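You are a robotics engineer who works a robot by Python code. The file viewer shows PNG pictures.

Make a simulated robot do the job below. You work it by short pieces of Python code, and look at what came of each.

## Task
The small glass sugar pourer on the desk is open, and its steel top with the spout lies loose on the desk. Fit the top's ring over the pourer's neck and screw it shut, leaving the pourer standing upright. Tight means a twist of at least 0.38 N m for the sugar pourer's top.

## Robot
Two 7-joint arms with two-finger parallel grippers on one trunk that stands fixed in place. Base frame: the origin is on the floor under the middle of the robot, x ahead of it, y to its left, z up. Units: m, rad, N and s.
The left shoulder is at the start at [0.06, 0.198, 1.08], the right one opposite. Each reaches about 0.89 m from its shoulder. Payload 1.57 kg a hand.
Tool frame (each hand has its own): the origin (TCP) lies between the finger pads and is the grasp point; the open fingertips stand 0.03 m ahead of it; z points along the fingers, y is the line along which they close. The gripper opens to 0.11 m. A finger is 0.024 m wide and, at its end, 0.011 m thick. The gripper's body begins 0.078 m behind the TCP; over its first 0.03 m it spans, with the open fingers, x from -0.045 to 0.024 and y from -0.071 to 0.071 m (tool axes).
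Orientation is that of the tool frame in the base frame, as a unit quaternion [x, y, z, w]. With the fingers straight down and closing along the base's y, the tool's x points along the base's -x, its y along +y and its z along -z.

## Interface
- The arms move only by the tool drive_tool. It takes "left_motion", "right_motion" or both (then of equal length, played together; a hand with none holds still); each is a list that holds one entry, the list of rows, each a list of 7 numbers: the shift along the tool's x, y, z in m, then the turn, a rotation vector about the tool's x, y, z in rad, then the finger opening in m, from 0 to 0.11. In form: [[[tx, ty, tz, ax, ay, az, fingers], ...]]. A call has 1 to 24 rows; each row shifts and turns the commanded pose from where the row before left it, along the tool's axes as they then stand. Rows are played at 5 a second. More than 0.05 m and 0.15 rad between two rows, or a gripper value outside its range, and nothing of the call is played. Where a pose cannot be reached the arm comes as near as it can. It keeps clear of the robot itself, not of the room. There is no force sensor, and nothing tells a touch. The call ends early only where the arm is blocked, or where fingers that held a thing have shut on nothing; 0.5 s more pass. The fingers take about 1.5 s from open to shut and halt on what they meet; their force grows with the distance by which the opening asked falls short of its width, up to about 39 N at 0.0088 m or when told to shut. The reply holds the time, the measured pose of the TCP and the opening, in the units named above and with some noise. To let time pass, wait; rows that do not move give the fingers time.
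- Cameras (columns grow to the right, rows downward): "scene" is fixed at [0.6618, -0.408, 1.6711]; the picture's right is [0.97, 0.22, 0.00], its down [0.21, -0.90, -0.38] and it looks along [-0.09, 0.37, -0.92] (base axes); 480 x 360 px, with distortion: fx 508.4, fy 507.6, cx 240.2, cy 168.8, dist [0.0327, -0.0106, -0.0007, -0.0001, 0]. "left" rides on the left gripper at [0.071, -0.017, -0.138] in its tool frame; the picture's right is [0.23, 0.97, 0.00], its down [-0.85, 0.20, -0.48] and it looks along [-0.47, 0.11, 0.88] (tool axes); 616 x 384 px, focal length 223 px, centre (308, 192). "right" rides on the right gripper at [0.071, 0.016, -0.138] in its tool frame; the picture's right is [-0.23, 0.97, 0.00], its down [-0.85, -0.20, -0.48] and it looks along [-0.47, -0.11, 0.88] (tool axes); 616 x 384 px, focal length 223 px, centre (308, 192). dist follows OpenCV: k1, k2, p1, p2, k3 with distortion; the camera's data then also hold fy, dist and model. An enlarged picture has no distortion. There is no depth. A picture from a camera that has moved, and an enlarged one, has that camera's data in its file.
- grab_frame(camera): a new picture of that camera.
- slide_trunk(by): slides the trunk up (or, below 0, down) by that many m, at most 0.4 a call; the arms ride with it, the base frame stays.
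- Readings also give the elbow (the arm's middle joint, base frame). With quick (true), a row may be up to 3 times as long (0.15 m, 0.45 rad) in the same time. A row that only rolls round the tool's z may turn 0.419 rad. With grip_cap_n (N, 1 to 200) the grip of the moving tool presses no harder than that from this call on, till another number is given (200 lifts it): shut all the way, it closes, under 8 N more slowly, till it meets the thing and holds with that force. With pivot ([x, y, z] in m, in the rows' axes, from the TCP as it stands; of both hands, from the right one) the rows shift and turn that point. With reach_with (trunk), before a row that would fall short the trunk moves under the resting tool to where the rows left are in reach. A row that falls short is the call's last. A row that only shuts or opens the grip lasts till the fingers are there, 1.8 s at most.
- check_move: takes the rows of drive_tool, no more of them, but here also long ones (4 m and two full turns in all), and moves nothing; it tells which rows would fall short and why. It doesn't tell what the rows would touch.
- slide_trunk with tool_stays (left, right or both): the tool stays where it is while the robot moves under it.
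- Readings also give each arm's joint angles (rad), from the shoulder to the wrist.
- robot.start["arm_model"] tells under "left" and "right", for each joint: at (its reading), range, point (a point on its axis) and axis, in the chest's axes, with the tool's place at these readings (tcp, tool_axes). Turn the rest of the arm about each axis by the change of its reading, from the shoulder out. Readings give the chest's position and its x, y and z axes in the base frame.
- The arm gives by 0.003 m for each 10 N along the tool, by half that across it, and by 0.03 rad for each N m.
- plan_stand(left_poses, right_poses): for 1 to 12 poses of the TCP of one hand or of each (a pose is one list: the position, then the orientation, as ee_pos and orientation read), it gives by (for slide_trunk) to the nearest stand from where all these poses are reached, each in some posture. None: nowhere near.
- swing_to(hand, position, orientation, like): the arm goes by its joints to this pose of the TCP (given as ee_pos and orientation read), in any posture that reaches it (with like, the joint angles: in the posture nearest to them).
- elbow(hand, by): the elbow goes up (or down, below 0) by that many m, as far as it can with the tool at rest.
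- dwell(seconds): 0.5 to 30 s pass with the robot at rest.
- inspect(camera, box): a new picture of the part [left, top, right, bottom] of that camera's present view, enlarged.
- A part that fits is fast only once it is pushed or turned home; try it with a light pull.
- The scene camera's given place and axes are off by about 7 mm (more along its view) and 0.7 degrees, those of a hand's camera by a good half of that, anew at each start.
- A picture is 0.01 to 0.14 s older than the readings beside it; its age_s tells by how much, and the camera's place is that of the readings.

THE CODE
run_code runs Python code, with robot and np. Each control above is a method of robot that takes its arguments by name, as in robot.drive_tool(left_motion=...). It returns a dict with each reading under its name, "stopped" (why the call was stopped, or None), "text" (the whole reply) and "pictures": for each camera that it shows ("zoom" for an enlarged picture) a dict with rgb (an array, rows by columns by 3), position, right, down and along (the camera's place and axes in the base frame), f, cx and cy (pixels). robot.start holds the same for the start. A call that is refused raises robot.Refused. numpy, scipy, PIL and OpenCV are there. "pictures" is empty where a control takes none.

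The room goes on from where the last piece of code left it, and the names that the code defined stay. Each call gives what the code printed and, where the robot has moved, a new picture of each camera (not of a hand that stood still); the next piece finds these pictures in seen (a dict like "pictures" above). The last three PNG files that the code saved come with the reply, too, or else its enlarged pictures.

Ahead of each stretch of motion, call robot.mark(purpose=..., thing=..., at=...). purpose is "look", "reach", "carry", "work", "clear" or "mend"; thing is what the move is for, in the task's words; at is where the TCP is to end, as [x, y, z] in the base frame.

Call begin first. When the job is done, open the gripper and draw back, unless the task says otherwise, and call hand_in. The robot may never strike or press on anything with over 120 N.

Request:
begin()

```text
The code runs in /workdir/runs/start0.
t: 0.0
left_ee_pos: [0.4968, 0.067, 1.0153]
left_orientation: [0.0, 1.0, -0.001, -0.001]
left_grip_width: 0.1098
left_joint angles: [-0.644, 0.464, -0.311, 1.656, -0.206, 1.175, 0.449]
left_elbow: [0.1989, 0.2028, 1.3562]
right_ee_pos: [0.3259, -0.3288, 1.0146]
right_orientation: [0.0, 1.0, 0.0, -0.001]
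right_grip_width: 0.1101
right_joint angles: [0.239, -0.286, 0.014, 2.244, -0.374, 1.131, -0.073]
right_elbow: [0.0074, -0.2943, 1.3706]
trunk travel left (down, up): [-0.528, 0.062]
chest position: [0.0003, -0.0004, 1.0805]
chest axes: [[1.0, -0.0002, -0.0011], [0.0002, 1.0, 0.0006], [0.0011, -0.0006, 1.0]]
at 0 s; pictures: scene, right, left
```

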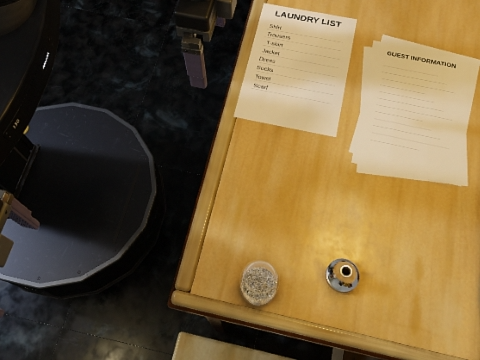

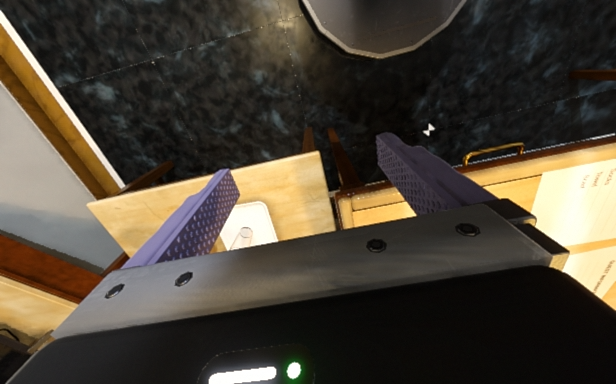

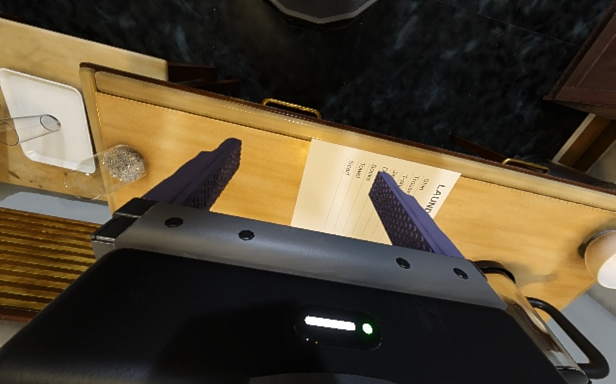

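```python
import numpy as np, json
from PIL import Image
print({k:v for k,v in robot.start.items() if k not in('pictures',)})
for c,p in robot.start['pictures'].items():
    print(c,{k:v for k,v in p.items() if k!='rgb'})
z1=robot.inspect(camera='scene',box=[220,245,300,320])
z2=robot.inspect(camera='scene',box=[305,240,385,310])
z3=robot.inspect(camera='left',box=[50,120,170,220])
for i,z in enumerate((z1,z2,z3)):
    p=z['pictures']['zoom']; print({k:v for k,v in p.items() if k!='rgb'},p['rgb'].shape)
    Image.fromarray(p['rgb']).save(f'z{i}.png')
```

```text
{'stopped': None, 'text': 't: 0.0\nleft_ee_pos: [0.4968, 0.067, 1.0153]\nleft_orientation: [0.0, 1.0, -0.001, -0.001]\nleft_grip_width: 0.1098\nleft_joint angles: [-0.644, 0.464, -0.311, 1.656, -0.206, 1.175, 0.449]\nleft_elbow: [0.1989, 0.2028, 1.3562]\nright_ee_pos: [0.3259, -0.3288, 1.0146]\nright_orientation: [0.0, 1.0, 0.0, -0.001]\nright_grip_width: 0.1101\nright_joint angles: [0.239, -0.286, 0.014, 2.244, -0.374, 1.131, -0.073]\nright_elbow: [0.0074, -0.2943, 1.3706]\ntrunk travel left (down, up): [-0.528, 0.062]\nchest position: [0.0003, -0.0004, 1.0805]\nchest axes: [[1.0, -0.0002, -0.0011], [0.0002, 1.0, 0.0006], [0.0011, -0.0006, 1.0]]', 't': 0.0, 'left_ee_pos': [0.4968, 0.067, 1.0153], 'left_orientation': [0.0, 1.0, -0.001, -0.001], 'left_grip_width': 0.1098, 'left_joint angles': [-0.644, 0.464, -0.311, 1.656, -0.206, 1.175, 0.449], 'left_elbow': [0.1989, 0.2028, 1.3562], 'right_ee_pos': [0.3259, -0.3288, 1.0146], 'right_orientation': [0.0, 1.0, 0.0, -0.001], 'right_grip_width': 0.1101, 'right_joint angles': [0.239, -0.286, 0.014, 2.244, -0.374, 1.131, -0.073], 'right_elbow': [0.0074, -0.2943, 1.3706], 'trunk travel left (down, up)': [-0.528, 0.062], 'chest position': [0.0003, -0.0004, 1.0805], 'chest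 axes': [[1.0, -0.0002, -0.0011], [0.0002, 1.0, 0.0006], [0.0011, -0.0006, 1.0]], 'arm_model': {'left': {'at': [-0.6442, 0.46391, -0.30997, 1.65562, -0.20647, 1.17391, 0.44925], 'range': [[-2.25147, 2.25147], [-1.46608, 2.05949], [-2.56563, 2.56563], [0.03491, 2.56563], [-2.86234, 2.86234], [-1.41372, 1.41372], [-3.00197, 3.00197]], 'point': [[0.059, 0.144, -0.1503], [0.0588, 0.1991, 0.0002], [0.0918, 0.2041, 0.0864], [0.1999, 0.2016, 0.2763], [0.3045, 0.1594, 0.2676], [0.4938, 0.0681, 0.1798], [0.4939, 0.068, 0.1098]], 'axis': [[-0.001, 0.3435, 0.9392], [0.6009, 0.7509, -0.274], [-0.3568, -0.0548, -0.9326], [0.354, 0.9159, -0.1892], [-0.8312, 0.4009, 0.3853], [0.4344, 0.9007, 0.0], [-0.0012, 0.0006, 1.0]], 'slides': [False, False, False, False, False, False, False], 'tcp': [0.4941, 0.0679, -0.0632], 'tool_axes': [[-1.0, 0.0001, -0.0012], [0.0001, 1.0, -0.0006], [0.0012, -0.0006, -1.0]]}, 'right': {'at': [0.23894, -0.28641, 0.01396, 2.24467, -0.37402, 1.13028, -0.0733], 'range': [[-2.25147, 2.25147], [-1.46608, 2.05949], [-2.56563, 2.56563], [0.03491, 2.56563], [-2.86234, 2.86234], [-1.41372, 1.41372], [-3.00197, 3.00197]], 'point': [[0.059, -0.1429, -0.1502], [0.0588, -0.1978, 0.0004], [0.0334, -0.2223, 0.0858], [0.0077, -0.2903, 0.292], [0.1177, -0.3116, 0.2768], [0.3233, -0.3267, 0.1798], [0.3234, -0.3268, 0.1098]], 'axis': [[0.001, 0.3423, -0.9396], [0.2363, 0.9129, 0.3329], [-0.2755, -0.2656, 0.9239], [0.2232, 0.9171, 0.3302], [0.9026, -0.0665, -0.4254], [0.0732, 0.9973, -0.0004], [0.0011, -0.0005, -1.0]], 'slides': [False, False, False, False, False, False, False], 'tcp': [0.3236, -0.3269, -0.0632], 'tool_axes': [[-1.0, 0.0001, -0.0011], [0.0001, 1.0, -0.0005], [0.0011, -0.0005, -1.0]]}}}
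scene {'position': array([ 0.6618, -0.408 ,  1.6711]), 'right': array([0.9749, 0.2225, 0.    ]), 'down': array([ 0.2056, -0.9005, -0.3831]), 'along': array([-0.0853,  0.3735, -0.9237]), 'f': 508.4, 'cx': 240.2, 'cy': 168.8, 'fy': 507.6, 'dist': array([ 0.0327, -0.0106, -0.0007, -0.0001,  0.    ]), 'model': 'radial', 'age_s': 0.025}
right {'position': array([ 0.2542, -0.3113,  1.1543]), 'right': array([ 2.269e-01,  9.739e-01, -2.000e-04]), 'down': array([ 0.8556, -0.1992,  0.4778]), 'along': array([ 0.4654, -0.1085, -0.8785]), 'f': 222.8, 'cx': 308.0, 'cy': 192.0, 'age_s': 0.032}
left {'position': array([0.4249, 0.0511, 1.1534]), 'right': array([-2.260e-01,  9.741e-01,  8.000e-04]), 'down': array([0.8558, 0.1981, 0.478 ]), 'along': array([ 0.4655,  0.1087, -0.8784]), 'f': 222.8, 'cx': 308.0, 'cy': 192.0, 'age_s': 0.038}
{'position': array([ 0.6618, -0.408 ,  1.6711]), 'right': array([0.9749, 0.2225, 0.    ]), 'down': array([ 0.2056, -0.9005, -0.3831]), 'along': array([-0.0853,  0.3735, -0.9237]), 'f': 2435.0, 'cx': 145.3, 'cy': -365.5, 'age_s': 0.025} (358, 480, 3)
{'position': array([ 0.6618, -0.408 ,  1.6711]), 'right': array([0.9749, 0.2225, 0.    ]), 'down': array([ 0.2056, -0.9005, -0.3831]), 'along': array([-0.0853,  0.3735, -0.9237]), 'f': 2605.5, 'cx': -295.7, 'cy': -364.7, 'age_s': 0.025} (358, 480, 3)
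{'position': array([0.4249, 0.0511, 1.1534]), 'right': array([-2.260e-01,  9.741e-01,  8.000e-04]), 'down': array([0.8558, 0.1981, 0.478 ]), 'along': array([ 0.4655,  0.1087, -0.8784]), 'f': 855.4, 'cx': 1068.3, 'cy': 276.5, 'age_s': 0.038} (384, 616, 3)
at 0 s; pictures: z0.png, z1.png, z2.png
```

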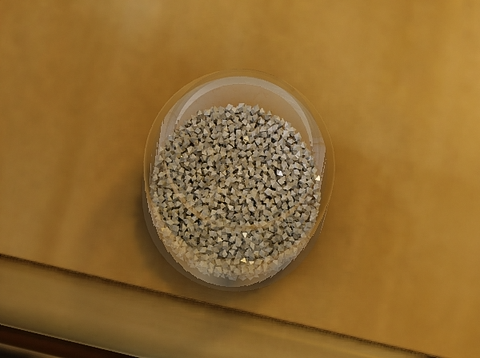

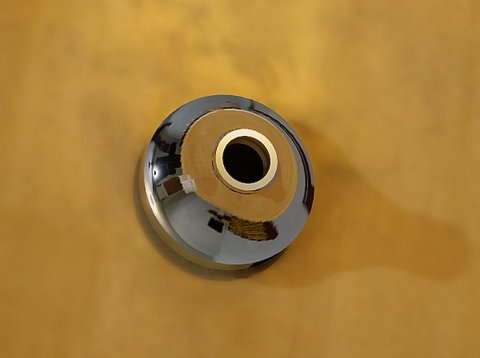

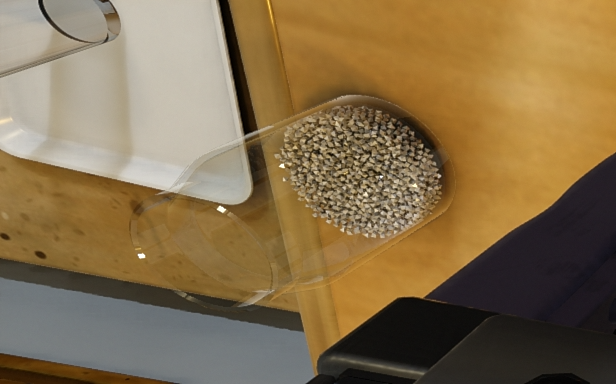

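```python
import cv2
from scipy.spatial.transform import Rotation as Rot
from PIL import ImageDraw
def ray(p,u,v):
    if 'dist' in p and p.get('dist') is not None:
        K=np.array([[p['f'],0,p['cx']],[0,p.get('fy',p['f']),p['cy']],[0,0,1]])
        x,y=cv2.undistortPoints(np.array([[[u,v]]],float),K,np.array(p['dist']))[0,0]
    else:
        x=(u-p['cx'])/p['f'];y=(v-p['cy'])/p['f']
    d=np.array(p['right'])*x+np.array(p['down'])*y+np.array(p['along'])
    return np.array(p['position']),d/np.linalg.norm(d)
def proj(p,X):
    X=np.atleast_2d(X)-np.array(p['position'])
    x=X@p['right'];y=X@p['down'];z=X@p['along']
    return np.stack([p['cx']+p['f']*x/z,p['cy']+p.get('fy',p['f'])*y/z],1)
def tri(rays):
    A=np.zeros((3,3));b=np.zeros(3)
    for o,d in rays:
        M=np.eye(3)-np.outer(d,d);A+=M;b+=M@o
    X=np.linalg.solve(A,b)
    return X,[np.linalg.norm(np.cross(X-o,d)) for o,d in rays]
def onz(p,u,v,z):
    o,d=ray(p,u,v);return o+d*(z-o[2])/d[2]
def zoom(cam,box,name=None,scale=2):
    p=robot.inspect(camera=cam,box=box)['pictures']['zoom']
    if name:
        im=Image.fromarray(p['rgb']); im.resize((im.width*scale,im.height*scale),Image.LANCZOS).save(name)
    return p
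S=robot.start['pictures']['scene'];L=robot.start['pictures']['left'];Rr=robot.start['pictures']['right']
print(tri([ray(S,234,116),ray(L,311,139)]))
print(tri([ray(S,265,4),ray(L,461,172)]))
print(tri([ray(S,234,116),ray(Rr,543,172)]))
Z1=z1['pictures']['zoom'];Z2=z2['pictures']['zoom'];Z3=z3['pictures']['zoom']
print('sugar',tri([ray(Z1,236,182),ray(Z3,360,172)]))
print('mouth',tri([ray(Z1,243,150),ray(Z3,200,250)]))
for i,p in enumerate((Z1,Z2,Z3)):
    im=Image.fromarray(p['rgb']); im.resize((im.width*2,im.height*2),Image.LANCZOS).save(f'z{i}.png')
```

```text
(array([0.53527711, 0.08345668, 0.73400617]), [np.float64(0.0011871522350648614), np.float64(0.0011871522350647673)])
(array([0.53618399, 0.40999042, 0.71047795]), [np.float64(0.005114403499055254), np.float64(0.005114403499055047)])
(array([0.53234634, 0.08779086, 0.74837117]), [np.float64(0.010945165871594102), np.float64(0.010945165871594095)])
sugar (array([ 0.65647326, -0.24847805,  0.76248605]), [np.float64(0.0033619792533266715), np.float64(0.003361979253326595)])
mouth (array([ 0.65719509, -0.25214794,  0.84622064]), [np.float64(0.0028853694878447148), np.float64(0.002885369487844574)])
at 0 s; pictures: z0.png, z1.png, z2.png
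```

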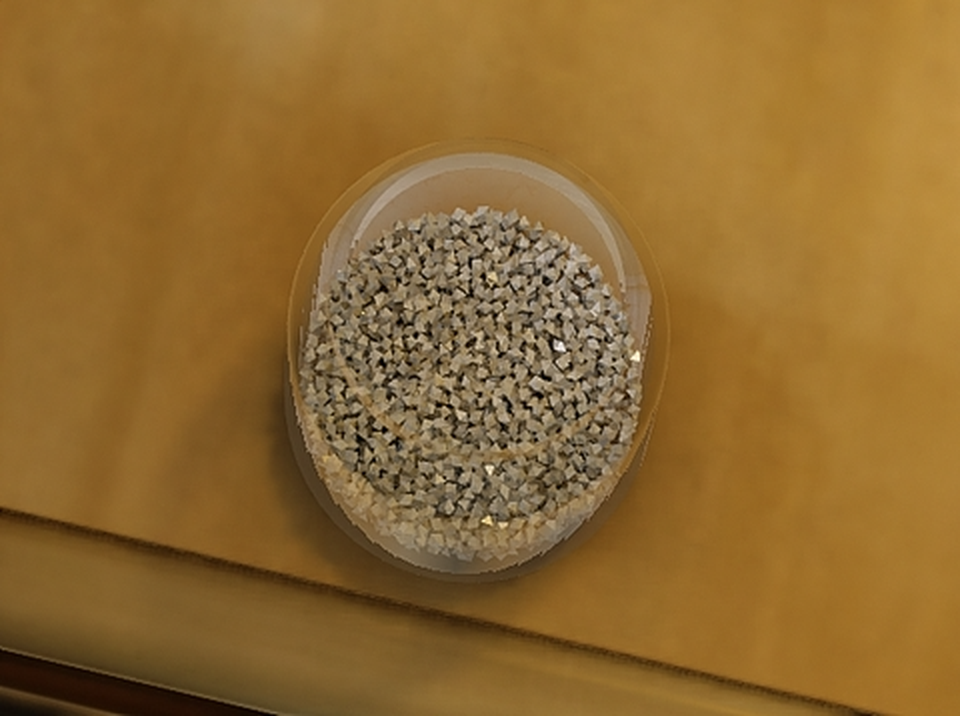

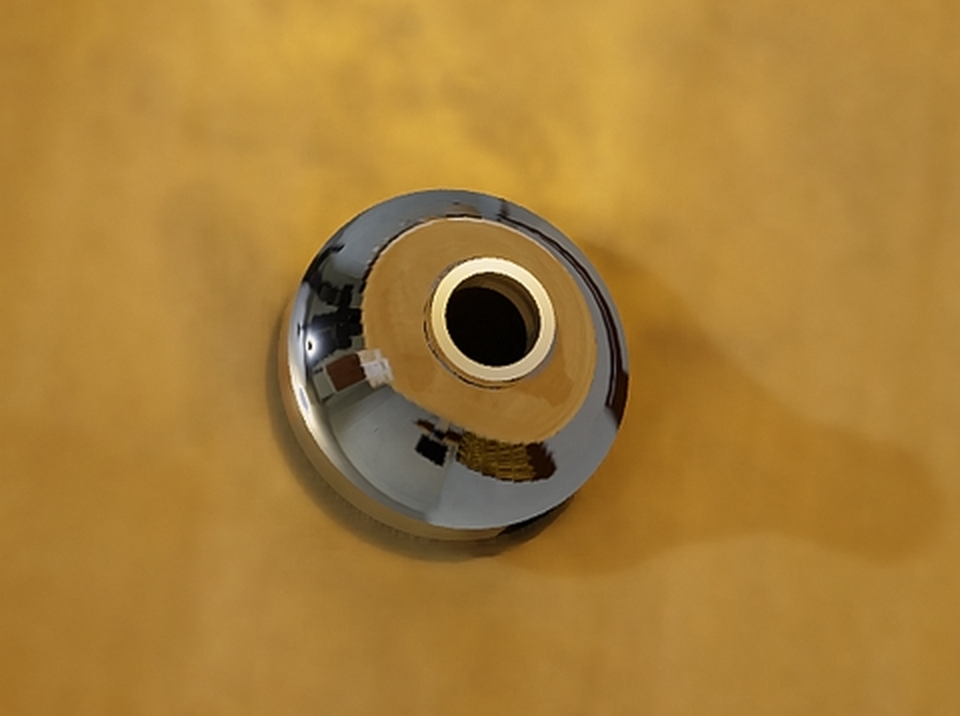

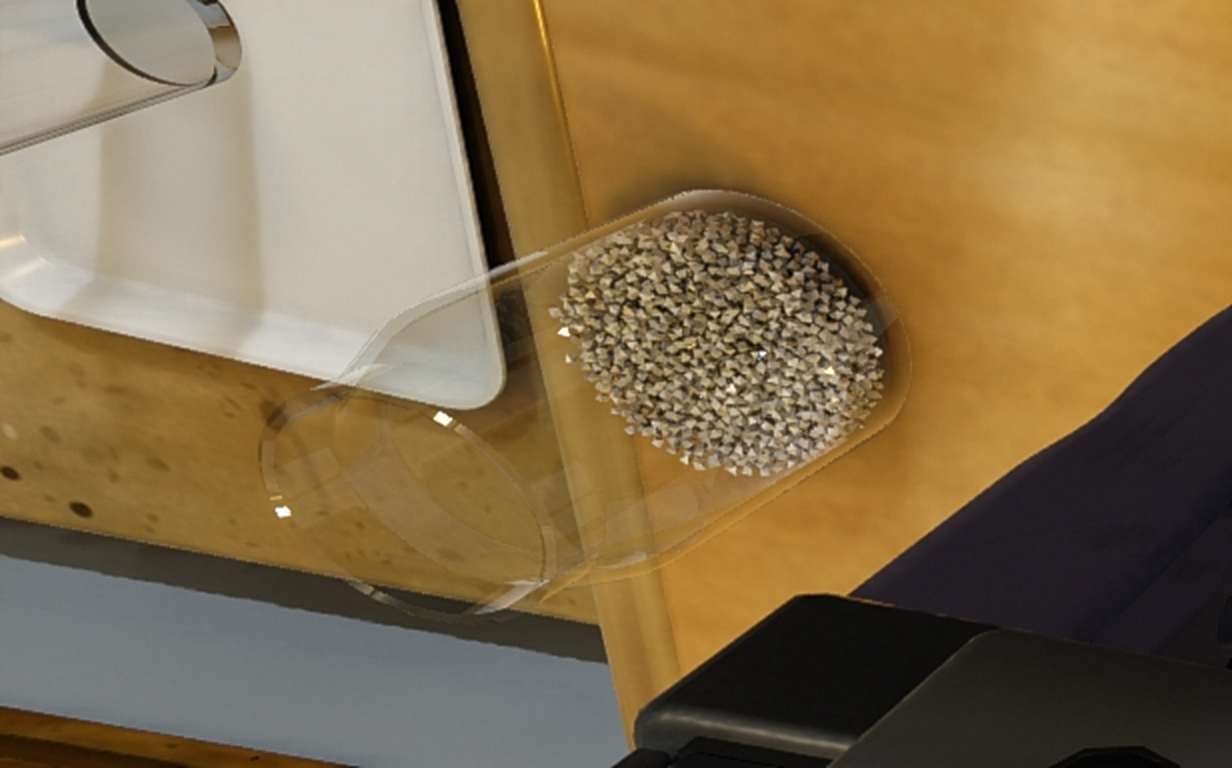

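```python
A1=zoom('scene',[220,60,320,135],'a1.png')
A2=zoom('left',[290,125,410,200],'a2.png')
A3=zoom('right',[500,150,616,225],'a3.png')
print(onz(Z2,455/2,361/2,0.755),onz(Z2,492/2,318/2,0.79))
```

```text
[ 0.80186873 -0.19833606  0.755     ] [ 0.80154394 -0.19777571  0.79      ]
at 0 s; pictures: a1.png, a2.png, a3.png
```

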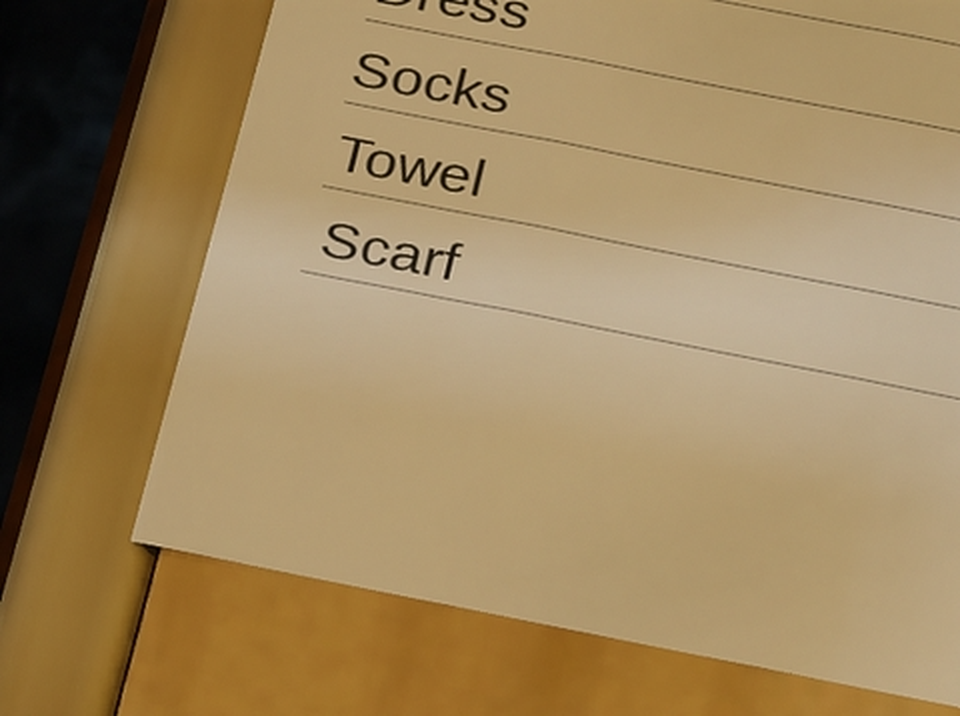

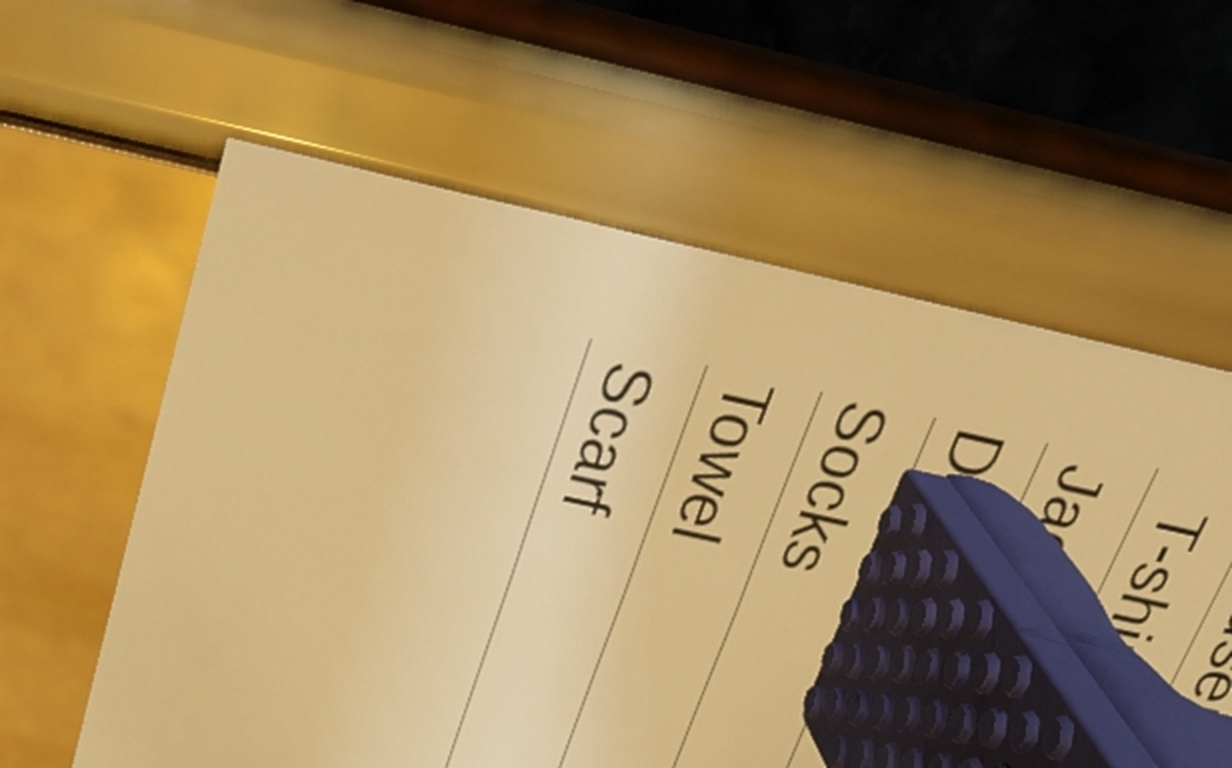

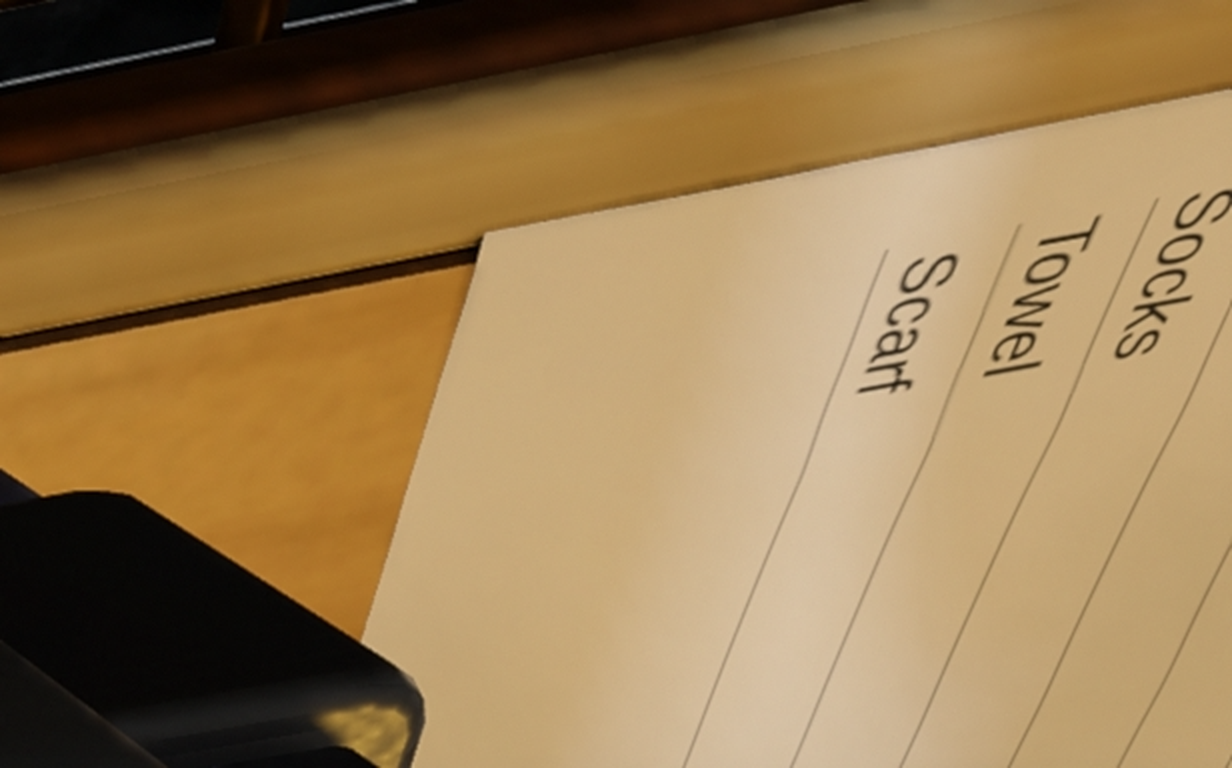

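```python
P={'corner':[(A1,132,541),(A2,227,138),(A3,484,234)],'scarf':[(A1,301,270),(A2,591,339),(A3,887,250)],'socks':[(A1,344,101),(A2,821,392),(A3,1157,198)]}
for k,v in P.items(): print(k,tri([ray(p,u/2,w/2) for p,u,w in v]), tri([ray(p,u/2,w/2) for p,u,w in v[1:]]))
R0=Rot.from_quat([0,1,0,0])
def ori(az,tilt):
    # fingers lean by tilt (deg) from straight down toward azimuth az; camera on the near/lower side
    return Rot.from_euler('z',az,degrees=True)*Rot.from_euler('y',-tilt,degrees=True)*R0
def oriup(az,tilt): return ori(az,tilt)*Rot.from_euler('z',np.pi)
print(ori(0,30).as_matrix().round(2))
def pose(p,R): return list(map(float,p))+list(map(float,R.as_quat()))
st=robot.start
cmd={h:(np.array(st[h+'_ee_pos']),Rot.from_quat(st[h+'_orientation'])) for h in('left','right')}
def row(a,b,w):
    return list(map(float,a[1].inv().apply(b[0]-a[0])))+list(map(float,(a[1].inv()*b[1]).as_rotvec()))+[float(w)]
def chk(h,poses,w=0.1):
    rows=[];a=cmd[h]
    for b in poses:
        b=(np.array(b[0]),b[1]);rows.append(row(a,b,w));a=b
    return robot.check_move(**{h+'_motion':[rows]})['text']
for az,t in((0,15),(0,20),(0,25),(0,30),(-20,30),(-20,35)):
    print(az,t,chk('right',[([0.6,-0.25,0.98],ori(az,t)),([0.78,-0.19,0.88],ori(az,t)),([0.795,-0.196,0.775],ori(az,t))]))
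for az,t in((-40,70),(-60,70),(-80,70),(-90,70),(-60,60)):
    print('L',az,t,chk('left',[([0.6,-0.1,0.85],oriup(az,t)),([0.657,-0.25,0.785],oriup(az,t))]))
print(chk('right',[([0.657,-0.25,0.87],ori(0,0))]))
```

```text
corner (array([0.53073093, 0.08361743, 0.75213089]), [np.float64(0.011446910785901987), np.float64(0.002487271458478279), np.float64(0.011130257422198718)]) (array([0.52243315, 0.0825689 , 0.76673243]), [np.float64(0.0021997678478587225), np.float64(0.002199767847858618)])
scarf (array([0.5513806 , 0.15760401, 0.75279925]), [np.float64(0.011935337549637739), np.float64(0.002067088018808372), np.float64(0.011557994312339408)]) (array([0.54187482, 0.15380157, 0.76863291]), [np.float64(0.0025938338564100018), np.float64(0.0025938338564099835)])
socks (array([0.55113924, 0.20240662, 0.75320713]), [np.float64(0.012205887832973076), np.float64(0.0017040091568376013), np.float64(0.01178856966946919)]) (array([0.54146362, 0.1970077 , 0.76933343]), [np.float64(0.0030638865109454327), np.float64(0.00306388651094559)])
[[-0.87  0.    0.5 ]
 [ 0.    1.    0.  ]
 [-0.5   0.   -0.87]]
0 15 right hand would fall short: row 2, 3 (row 2: the arm is stretched; short by 0.011 m and 0.0 rad; no clear posture reaches the last pose from here; it does with the tool turned by [0.0, -0.524, 0.0] rad about the base axes; with reach_with the robot looks for a place from which the rows are in reach)
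0 20 right hand would fall short: row 3 (row 3: the arm is stretched; short by 0.023 m and 0.0 rad; no clear posture reaches the last pose from here; it does with the tool turned by [0.0, -0.524, 0.0] rad about the base axes; with reach_with the robot looks for a place from which the rows are in reach)
0 25 every row is in reach
0 30 every row is in reach
-20 30 every row is in reach
-20 35 every row is in reach
L -40 70 every row is in reach
L -60 70 every row is in reach
L -80 70 every row is in reach
L -90 70 left hand would fall short: row 2 (row 2: the arm is stretched; short by 0.034 m and 0.0 rad; the last pose is in reach with the trunk moved by -0.1 m; with reach_with the robot looks for a place from which the rows are in reach)
L -60 60 every row is in reach
every row is in reach
at 0 s; pictures: scene
```

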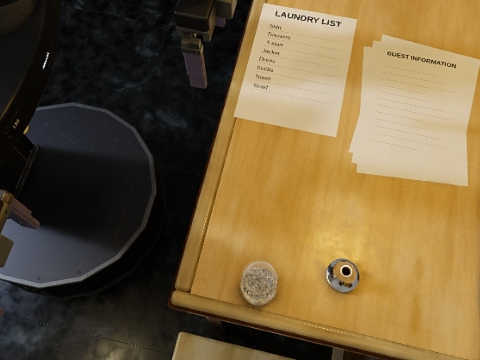

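```python
from scipy.spatial.transform import Slerp
from scipy.interpolate import PchipInterpolator
grip={'left':0.11,'right':0.11}
last=st
def meas(r,h): return np.array(r[h+'_ee_pos']),Rot.from_quat(r[h+'_orientation'])
def ease(n):
    v=np.ones(n)
    k=min(3,n//2)
    for i in range(k): v[i]=v[-1-i]=(i+1)/(k+1)
    return np.cumsum(v)/v.sum()
def path(h,wps,n=None,w=None,vs=0.04,vr=0.13):
    ps=[cmd[h][0]]+[np.array(p,float) for p,_ in wps];Rs=[cmd[h][1]]+[R for _,R in wps]
    d=[max(np.linalg.norm(ps[i+1]-ps[i])/vs,(Rs[i].inv()*Rs[i+1]).magnitude()/vr,1e-3) for i in range(len(wps))]
    s=np.r_[0,np.cumsum(d)]
    if n is None:
        n=1
        while np.diff(np.r_[0,ease(n)]).max()*s[-1]>1: n+=1
    u=np.clip(ease(n)*s[-1],0,s[-1])
    Pp=PchipInterpolator(s,np.array(ps))(u);Q=Slerp(s,Rot.concatenate(Rs))(u)
    w=grip[h] if w is None else w
    return [(Pp[i],Q[i],w) for i in range(n)]
def torows(h,pl):
    a=cmd[h];rows=[]
    for p,R,w in pl: rows.append(row(a,(p,R),w));a=(p,R)
    return rows
def report(r,hs):
    for h in hs:
        p,R=meas(r,h)
        print(h,'t',r['t'],'pos',p,'err mm',((p-cmd[h][0])*1e3).round(1),'rot err(base)',(R*cmd[h][1].inv()).as_rotvec().round(4),'w',r[h+'_grip_width'],'q',r[h+'_joint angles'])
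    if r['stopped']: print('STOPPED',r['stopped'])
def go(left=None,right=None,**kw):
    global last
    args={};pls={'left':left,'right':right}
    for h,pl in pls.items():
        if pl: args[h+'_motion']=[torows(h,pl)]
    r=robot.drive_tool(**args,**kw)
    for h,pl in pls.items():
        if pl: cmd[h]=(pl[-1][0],pl[-1][1]);grip[h]=pl[-1][2]
    last=r;report(r,[h for h in pls if pls[h]]);return r
Rpick=ori(-10,27)
robot.mark(purpose='reach',thing="the sugar pourer's steel top",at=[0.59,-0.225,0.985])
r=go(right=path('right',[([0.59,-0.225,0.985],Rpick)],w=0.095))
print(r['text'])
```

```text
right t 2.7 pos [ 0.5912 -0.2249  0.9852] err mm [1.2 0.1 0.2] rot err(base) [ 0.0036  0.0048 -0.0018] w 0.0953 q [0.033, 0.311, 0.136, 1.874, -0.829, 0.66, 0.775]
t: 2.7
left_ee_pos: [0.4966, 0.0674, 1.0156]
left_orientation: [0.0, 1.0, 0.0, -0.001]
left_grip_width: 0.1098
left_joint angles: [-0.646, 0.461, -0.311, 1.658, -0.208, 1.175, 0.45]
left_elbow: [0.1989, 0.2028, 1.3562]
right_ee_pos: [0.5912, -0.2249, 0.9852]
right_orientation: [0.086, 0.969, -0.019, 0.23]
right_grip_width: 0.0953
right_joint angles: [0.033, 0.311, 0.136, 1.874, -0.829, 0.66, 0.775]
right_elbow: [0.1885, -0.2971, 1.3471]
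right joints allow a turn about the tool's z of: [3.665, -3.84]
trunk travel left (down, up): [-0.528, 0.062]
chest position: [0.0011, -0.0, 1.0801]
chest axes: [[1.0, 0.0, -0.0018], [0.0, 1.0, 0.0004], [0.0018, -0.0004, 1.0]]
at 3 s; pictures: scene, right
```

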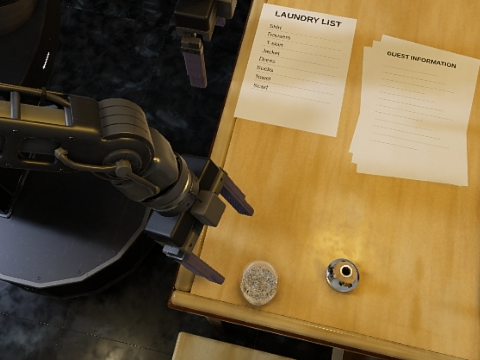

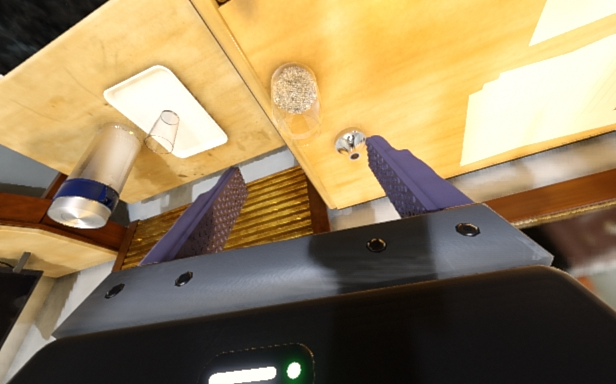

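```python
B0=seen['right']; rB=last
B1=zoom('right',[240,55,380,145],'b1.png')
B2=zoom('right',[305,112,400,172],'b2.png')
B3=zoom('right',[420,30,616,175],'b3.png')
```

```text
at 3 s; pictures: b1.png, b2.png, b3.png
```

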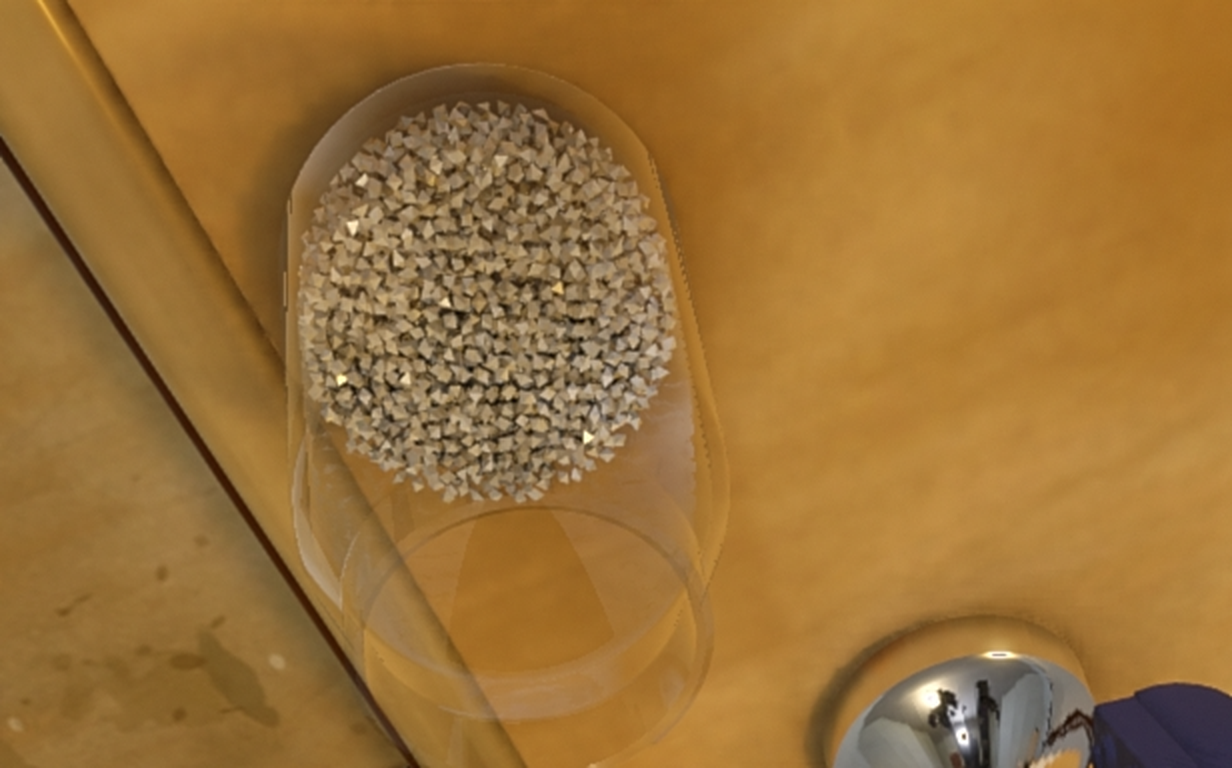

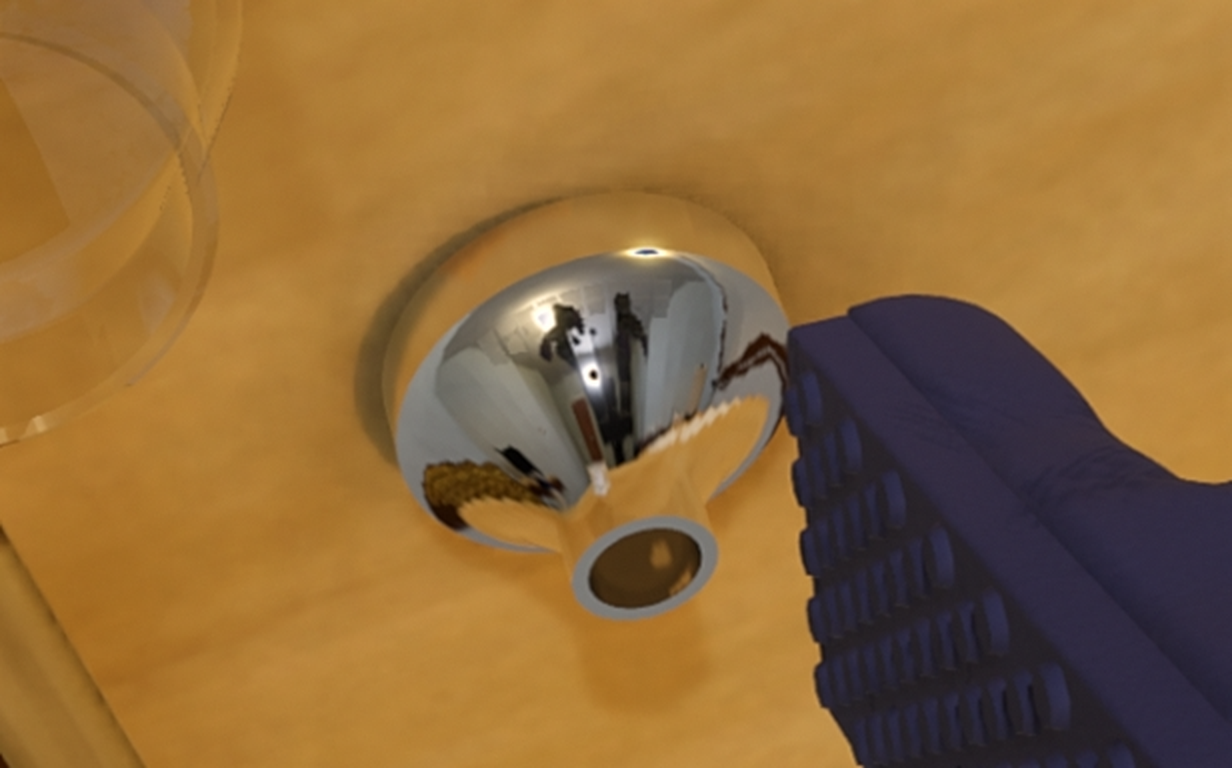

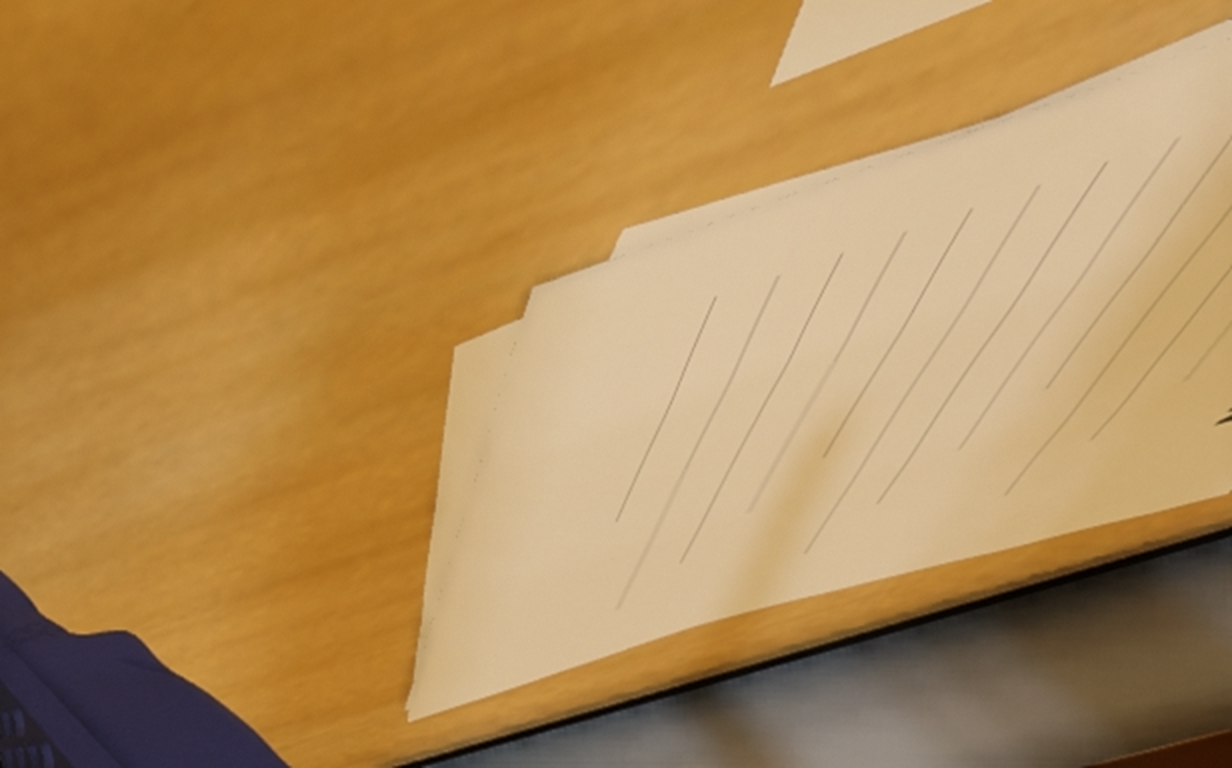

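```python
A4=zoom('scene',[320,100,480,200],'a4.png')
A5=zoom('scene',[140,160,290,295],'a5.png')
B4=zoom('right',[200,110,420,240],'b4.png')
```

```text
at 3 s; pictures: a4.png, a5.png, b4.png
```

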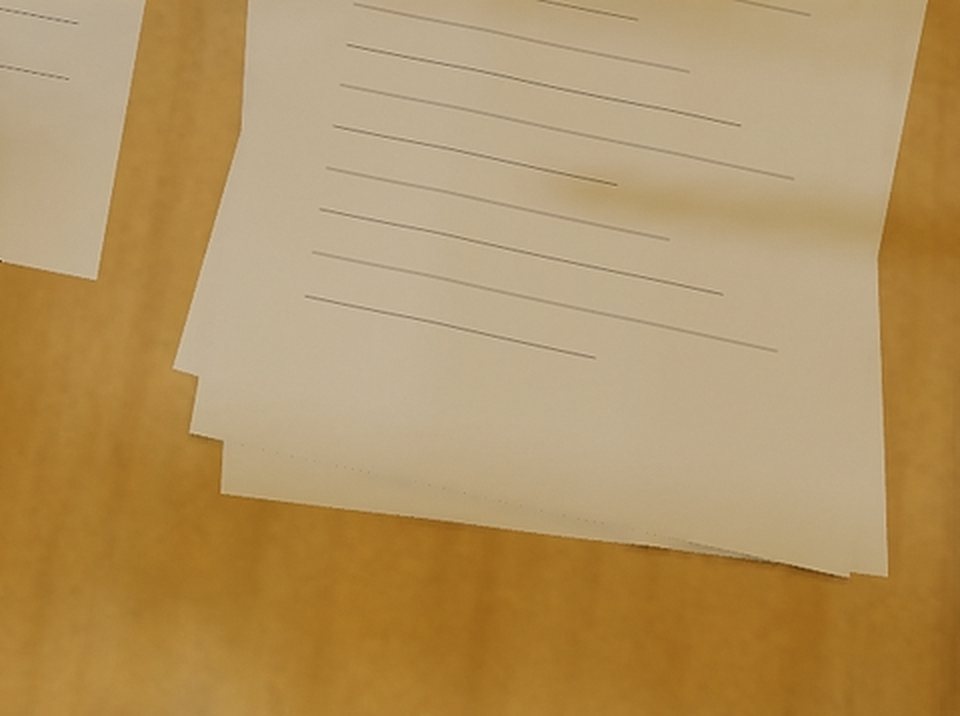

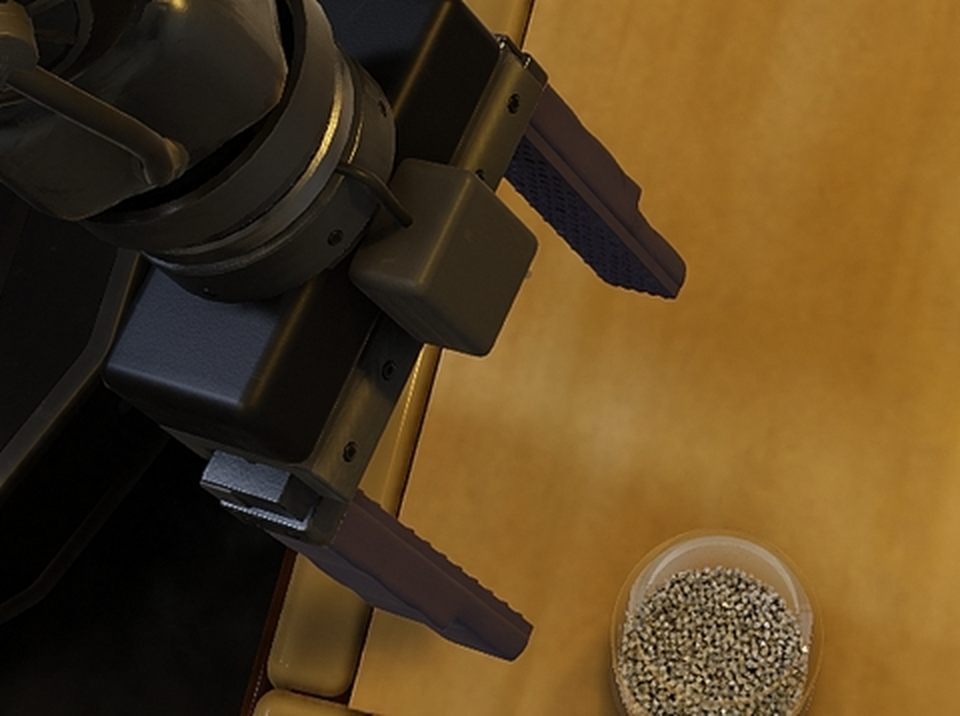

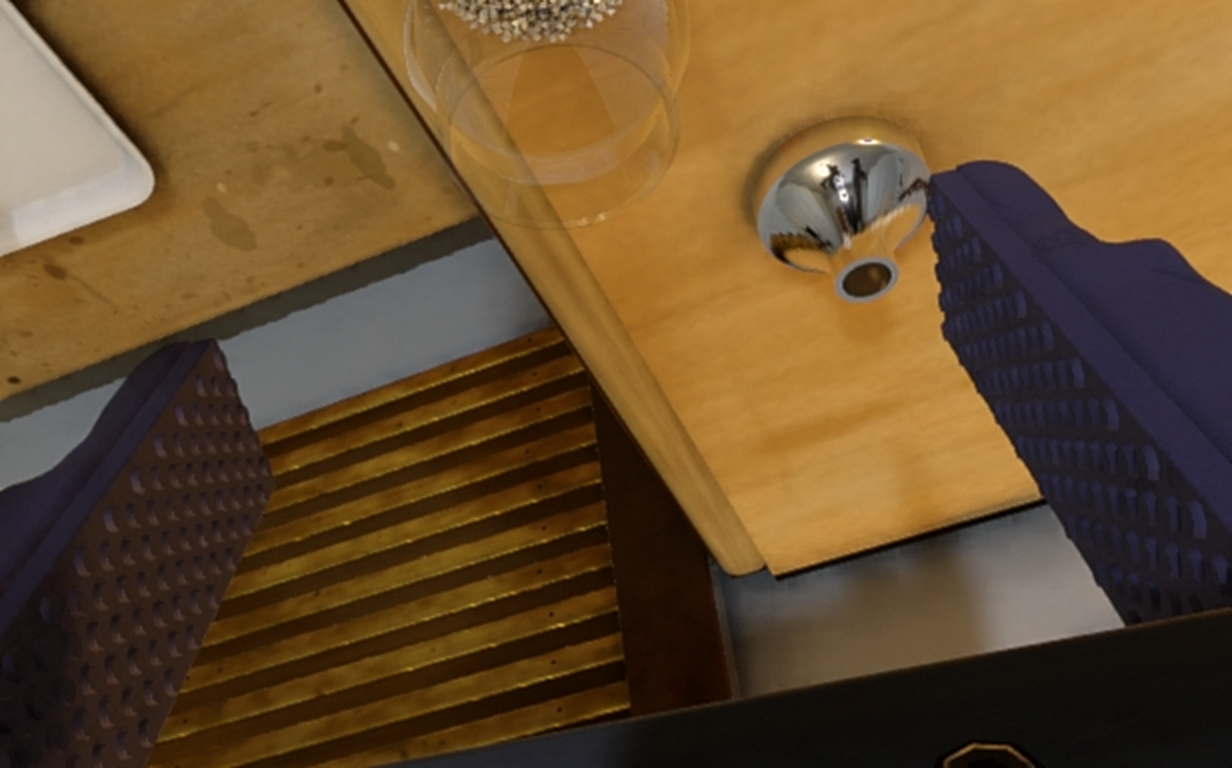

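```python
from scipy.optimize import least_squares
for p in (S,Z1,Z2,A1,A4,A5): p['cam']='scene'
for p in (L,Z3,A2): p['cam']='left'
for p in (Rr,A3,B0,B1,B2,B3,B4): p['cam']='right'
_z=zoom
def zoom(cam,box,name=None,scale=2):
    rr=robot.inspect(camera=cam,box=[int(round(b)) for b in box]);p=rr['pictures']['zoom'];p['cam']=cam;p['r']={k:v for k,v in rr.items() if k!='pictures'}
    if name:
        im=Image.fromarray(p['rgb']); im.resize((im.width*scale,im.height*scale),Image.LANCZOS).save(name)
    return p
CI={'scene':0,'left':1,'right':2}
def corr(p,E):
    e=E[CI[p['cam']]];M=np.array([p['right'],p['down'],p['along']]).T
    M2=M@Rot.from_rotvec(e[3:]).as_matrix()
    q=dict(p);q['position']=p['position']+M@e[:3];q['right'],q['down'],q['along']=M2.T;return q
P.update({'c2':[(A4,97,280),(B3,771,87)],'g1':[(A4,173,369),(B3,624,229)],'g2':[(A4,190,433),(B3,533,287)],'g3':[(A4,221,493),(B3,455,347)],'g4':[(A4,888,576),(B3,409,721)],
 'l1':[(A4,305,296),(B3,716,296)],'l2':[(A4,595,358),(B3,617,521)],'spout':[(Z2,492,319),(B2,645,567),(B4,867,279)]})
flat=['corner','scarf','socks','c2','g1','g2','g3','g4','l1','l2']
pB,RB=meas(rB,'right');pL,RL=meas(st,'left')
# fingertip corners: (picture,u,v,tcp,R,sx,y)
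F=[(B2,790,329,pB,RB,1,0.0476),(B4,216,338,pB,RB,1,-0.0476),(A5,676,298,pB,RB,-1,0.0476),(A5,533,627,pB,RB,-1,-0.0476),(A2,908,470,pL,RL,1,0.055)]
# rim points of the pourer's mouth (outer edge)
RIM=[(B1,u,v) for u,v in[(540,504),(620,524),(690,582),(713,640),(690,705),(400,545),(362,620),(450,518)]]+[(B4,u,v) for u,v in[(560,228),(600,221),(500,216),(460,180)]]+[(Z3,u,v) for u,v in[(260,455),(275,415),(345,390),(445,412),(520,475),(555,550),(530,600),(455,620),(350,585),(280,517)]]
def BA(extra=None):
    keys=list(P);X0=np.array([tri([ray(p,u/2,w/2) for p,u,w in P[k]])[0] for k in keys])
    def un(x): return x[:18].reshape(3,6),x[18:26],x[26:].reshape(-1,3)
    def res(x):
        E,g,X=un(x);r=[]
        r+=list(E[0]/[.005,.005,.008,.008,.008,.008])+list(E[1]/([.0025]*3+[.0045]*3))+list(E[2]/([.0025]*3+[.0045]*3))
        for k,Xk in zip(keys,X):
            for p,u,v in P[k]:
                q=corr(p,E);d=np.linalg.norm(Xk-q['position'])
                r+=list((proj(q,Xk)[0]-[u/2,v/2])/np.hypot(0.8,p['f']*(0.0005 if p['cam']=='scene' else np.hypot(0.0012,0.0003/d))))
            if k in flat: r.append((Xk[2]-g[0]-0.001)/0.0015)
        for p,u,v,t,R,sx,y in F:
            Xk=t+R.apply([sx*g[1],y+np.sign(y)*g[3],g[2]]);q=corr(p,E);d=np.linalg.norm(Xk-q['position'])
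            r+=list((proj(q,Xk)[0]-[u/2,v/2])/(p['f']*0.0007/d))
        r+=[(g[1]-0.009)/0.002,(g[2]-0.03)/0.001,(g[3]-0.0005)/0.001]
        for p,u,v in RIM:
            Y=onz(corr(p,E),u/2,v/2,g[6]);r.append((np.linalg.norm(Y[:2]-g[4:6])-g[7])/0.001)
        return np.array(r)
    x0=np.r_[np.zeros(18),0.75,0.009,0.03,0,0.655,-0.25,0.85,0.028,X0.ravel()]
    s=least_squares(res,x0,x_scale=0.003);C=np.linalg.inv(s.jac.T@s.jac);sd=np.sqrt(np.diag(C))
    E,g,X=un(s.x);print('cost',2*s.cost,len(s.fun)-len(x0));print(E.round(4));print('g',g.round(4),un(sd)[1].round(4))
    for k,Xk,sk in zip(keys,X,un(sd)[2]): print(k,Xk.round(4),sk.round(4))
    return E,g,dict(zip(keys,X))
np.set_printoptions(suppress=True,linewidth=160)
E,g,X=BA()
```

```text
cost 38.63953532932135 56
[[-0.0012 -0.0038  0.      0.0092 -0.005  -0.0013]
 [-0.0014  0.0031 -0.0001 -0.0005  0.003  -0.0031]
 [ 0.0021  0.0019  0.0091 -0.0073 -0.0017  0.0004]]
g [ 0.7591  0.0116  0.0293  0.0016  0.6534 -0.2422  0.8569  0.0257] [0.0028 0.0009 0.0009 0.0004 0.0027 0.0012 0.0036 0.0004]
corner [0.5295 0.0824 0.7602] [0.0011 0.0013 0.0027]
scarf [0.55   0.1558 0.7604] [0.0012 0.0017 0.0029]
socks [0.5499 0.2004 0.7603] [0.0013 0.002  0.0031]
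c2 [0.7397 0.0835 0.7597] [0.0017 0.0016 0.0029]
g1 [0.7689 0.0569 0.7596] [0.0018 0.0015 0.0029]
g2 [0.7776 0.0351 0.7599] [0.0018 0.0014 0.0028]
g3 [0.7904 0.0162 0.7598] [0.0019 0.0013 0.0028]
g4 [1.0001 0.0348 0.7602] [0.003  0.0015 0.003 ]
l1 [0.8076 0.0923 0.7602] [0.002  0.0016 0.0029]
l2 [0.9027 0.0906 0.7607] [0.0025 0.0016 0.0029]
spout [ 0.7919 -0.1902  0.8035] [0.0016 0.0007 0.0023]
at 3 s; pictures: none, as the robot has not moved
```

```python
robot.mark(purpose='reach',thing="the sugar pourer's steel top",at=[0.768,-0.186,0.86])
r=go(right=path('right',[([0.70,-0.195,0.94],Rpick),([0.768,-0.186,0.86],Rpick)]))
rC=last;C0=seen['right'];C0['cam']='right'
uv=proj(corr(C0,E),X['spout']-[0,0,0.025])[0];print(uv)
C1=zoom('right',[uv[0]-80,uv[1]-50,uv[0]+80,uv[1]+50],'c1.png')
print({k:proj(corr(C0,E),X[k])[0].round() for k in X})
```

```text
right t 5.5 pos [ 0.7689 -0.1845  0.8639] err mm [0.9 1.5 3.9] rot err(base) [ 0.0026 -0.0014  0.    ] w 0.0953 q [0.009, 1.065, 0.122, 1.004, -0.803, 0.737, 0.637]
[351.88444671 146.5303865 ]
{'corner': array([ 654., -266.]), 'scarf': array([ 772., -290.]), 'socks': array([ 877., -351.]), 'c2': array([529.,  46.]), 'g1': array([501.,  73.]), 'g2': array([484.,  84.]), 'g3': array([469.,  96.]), 'g4': array([461., 166.]), 'l1': array([519.,  86.]), 'l2': array([500., 128.]), 'spout': array([355., 156.])}
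at 6 s; pictures: scene, right, c1.png
```

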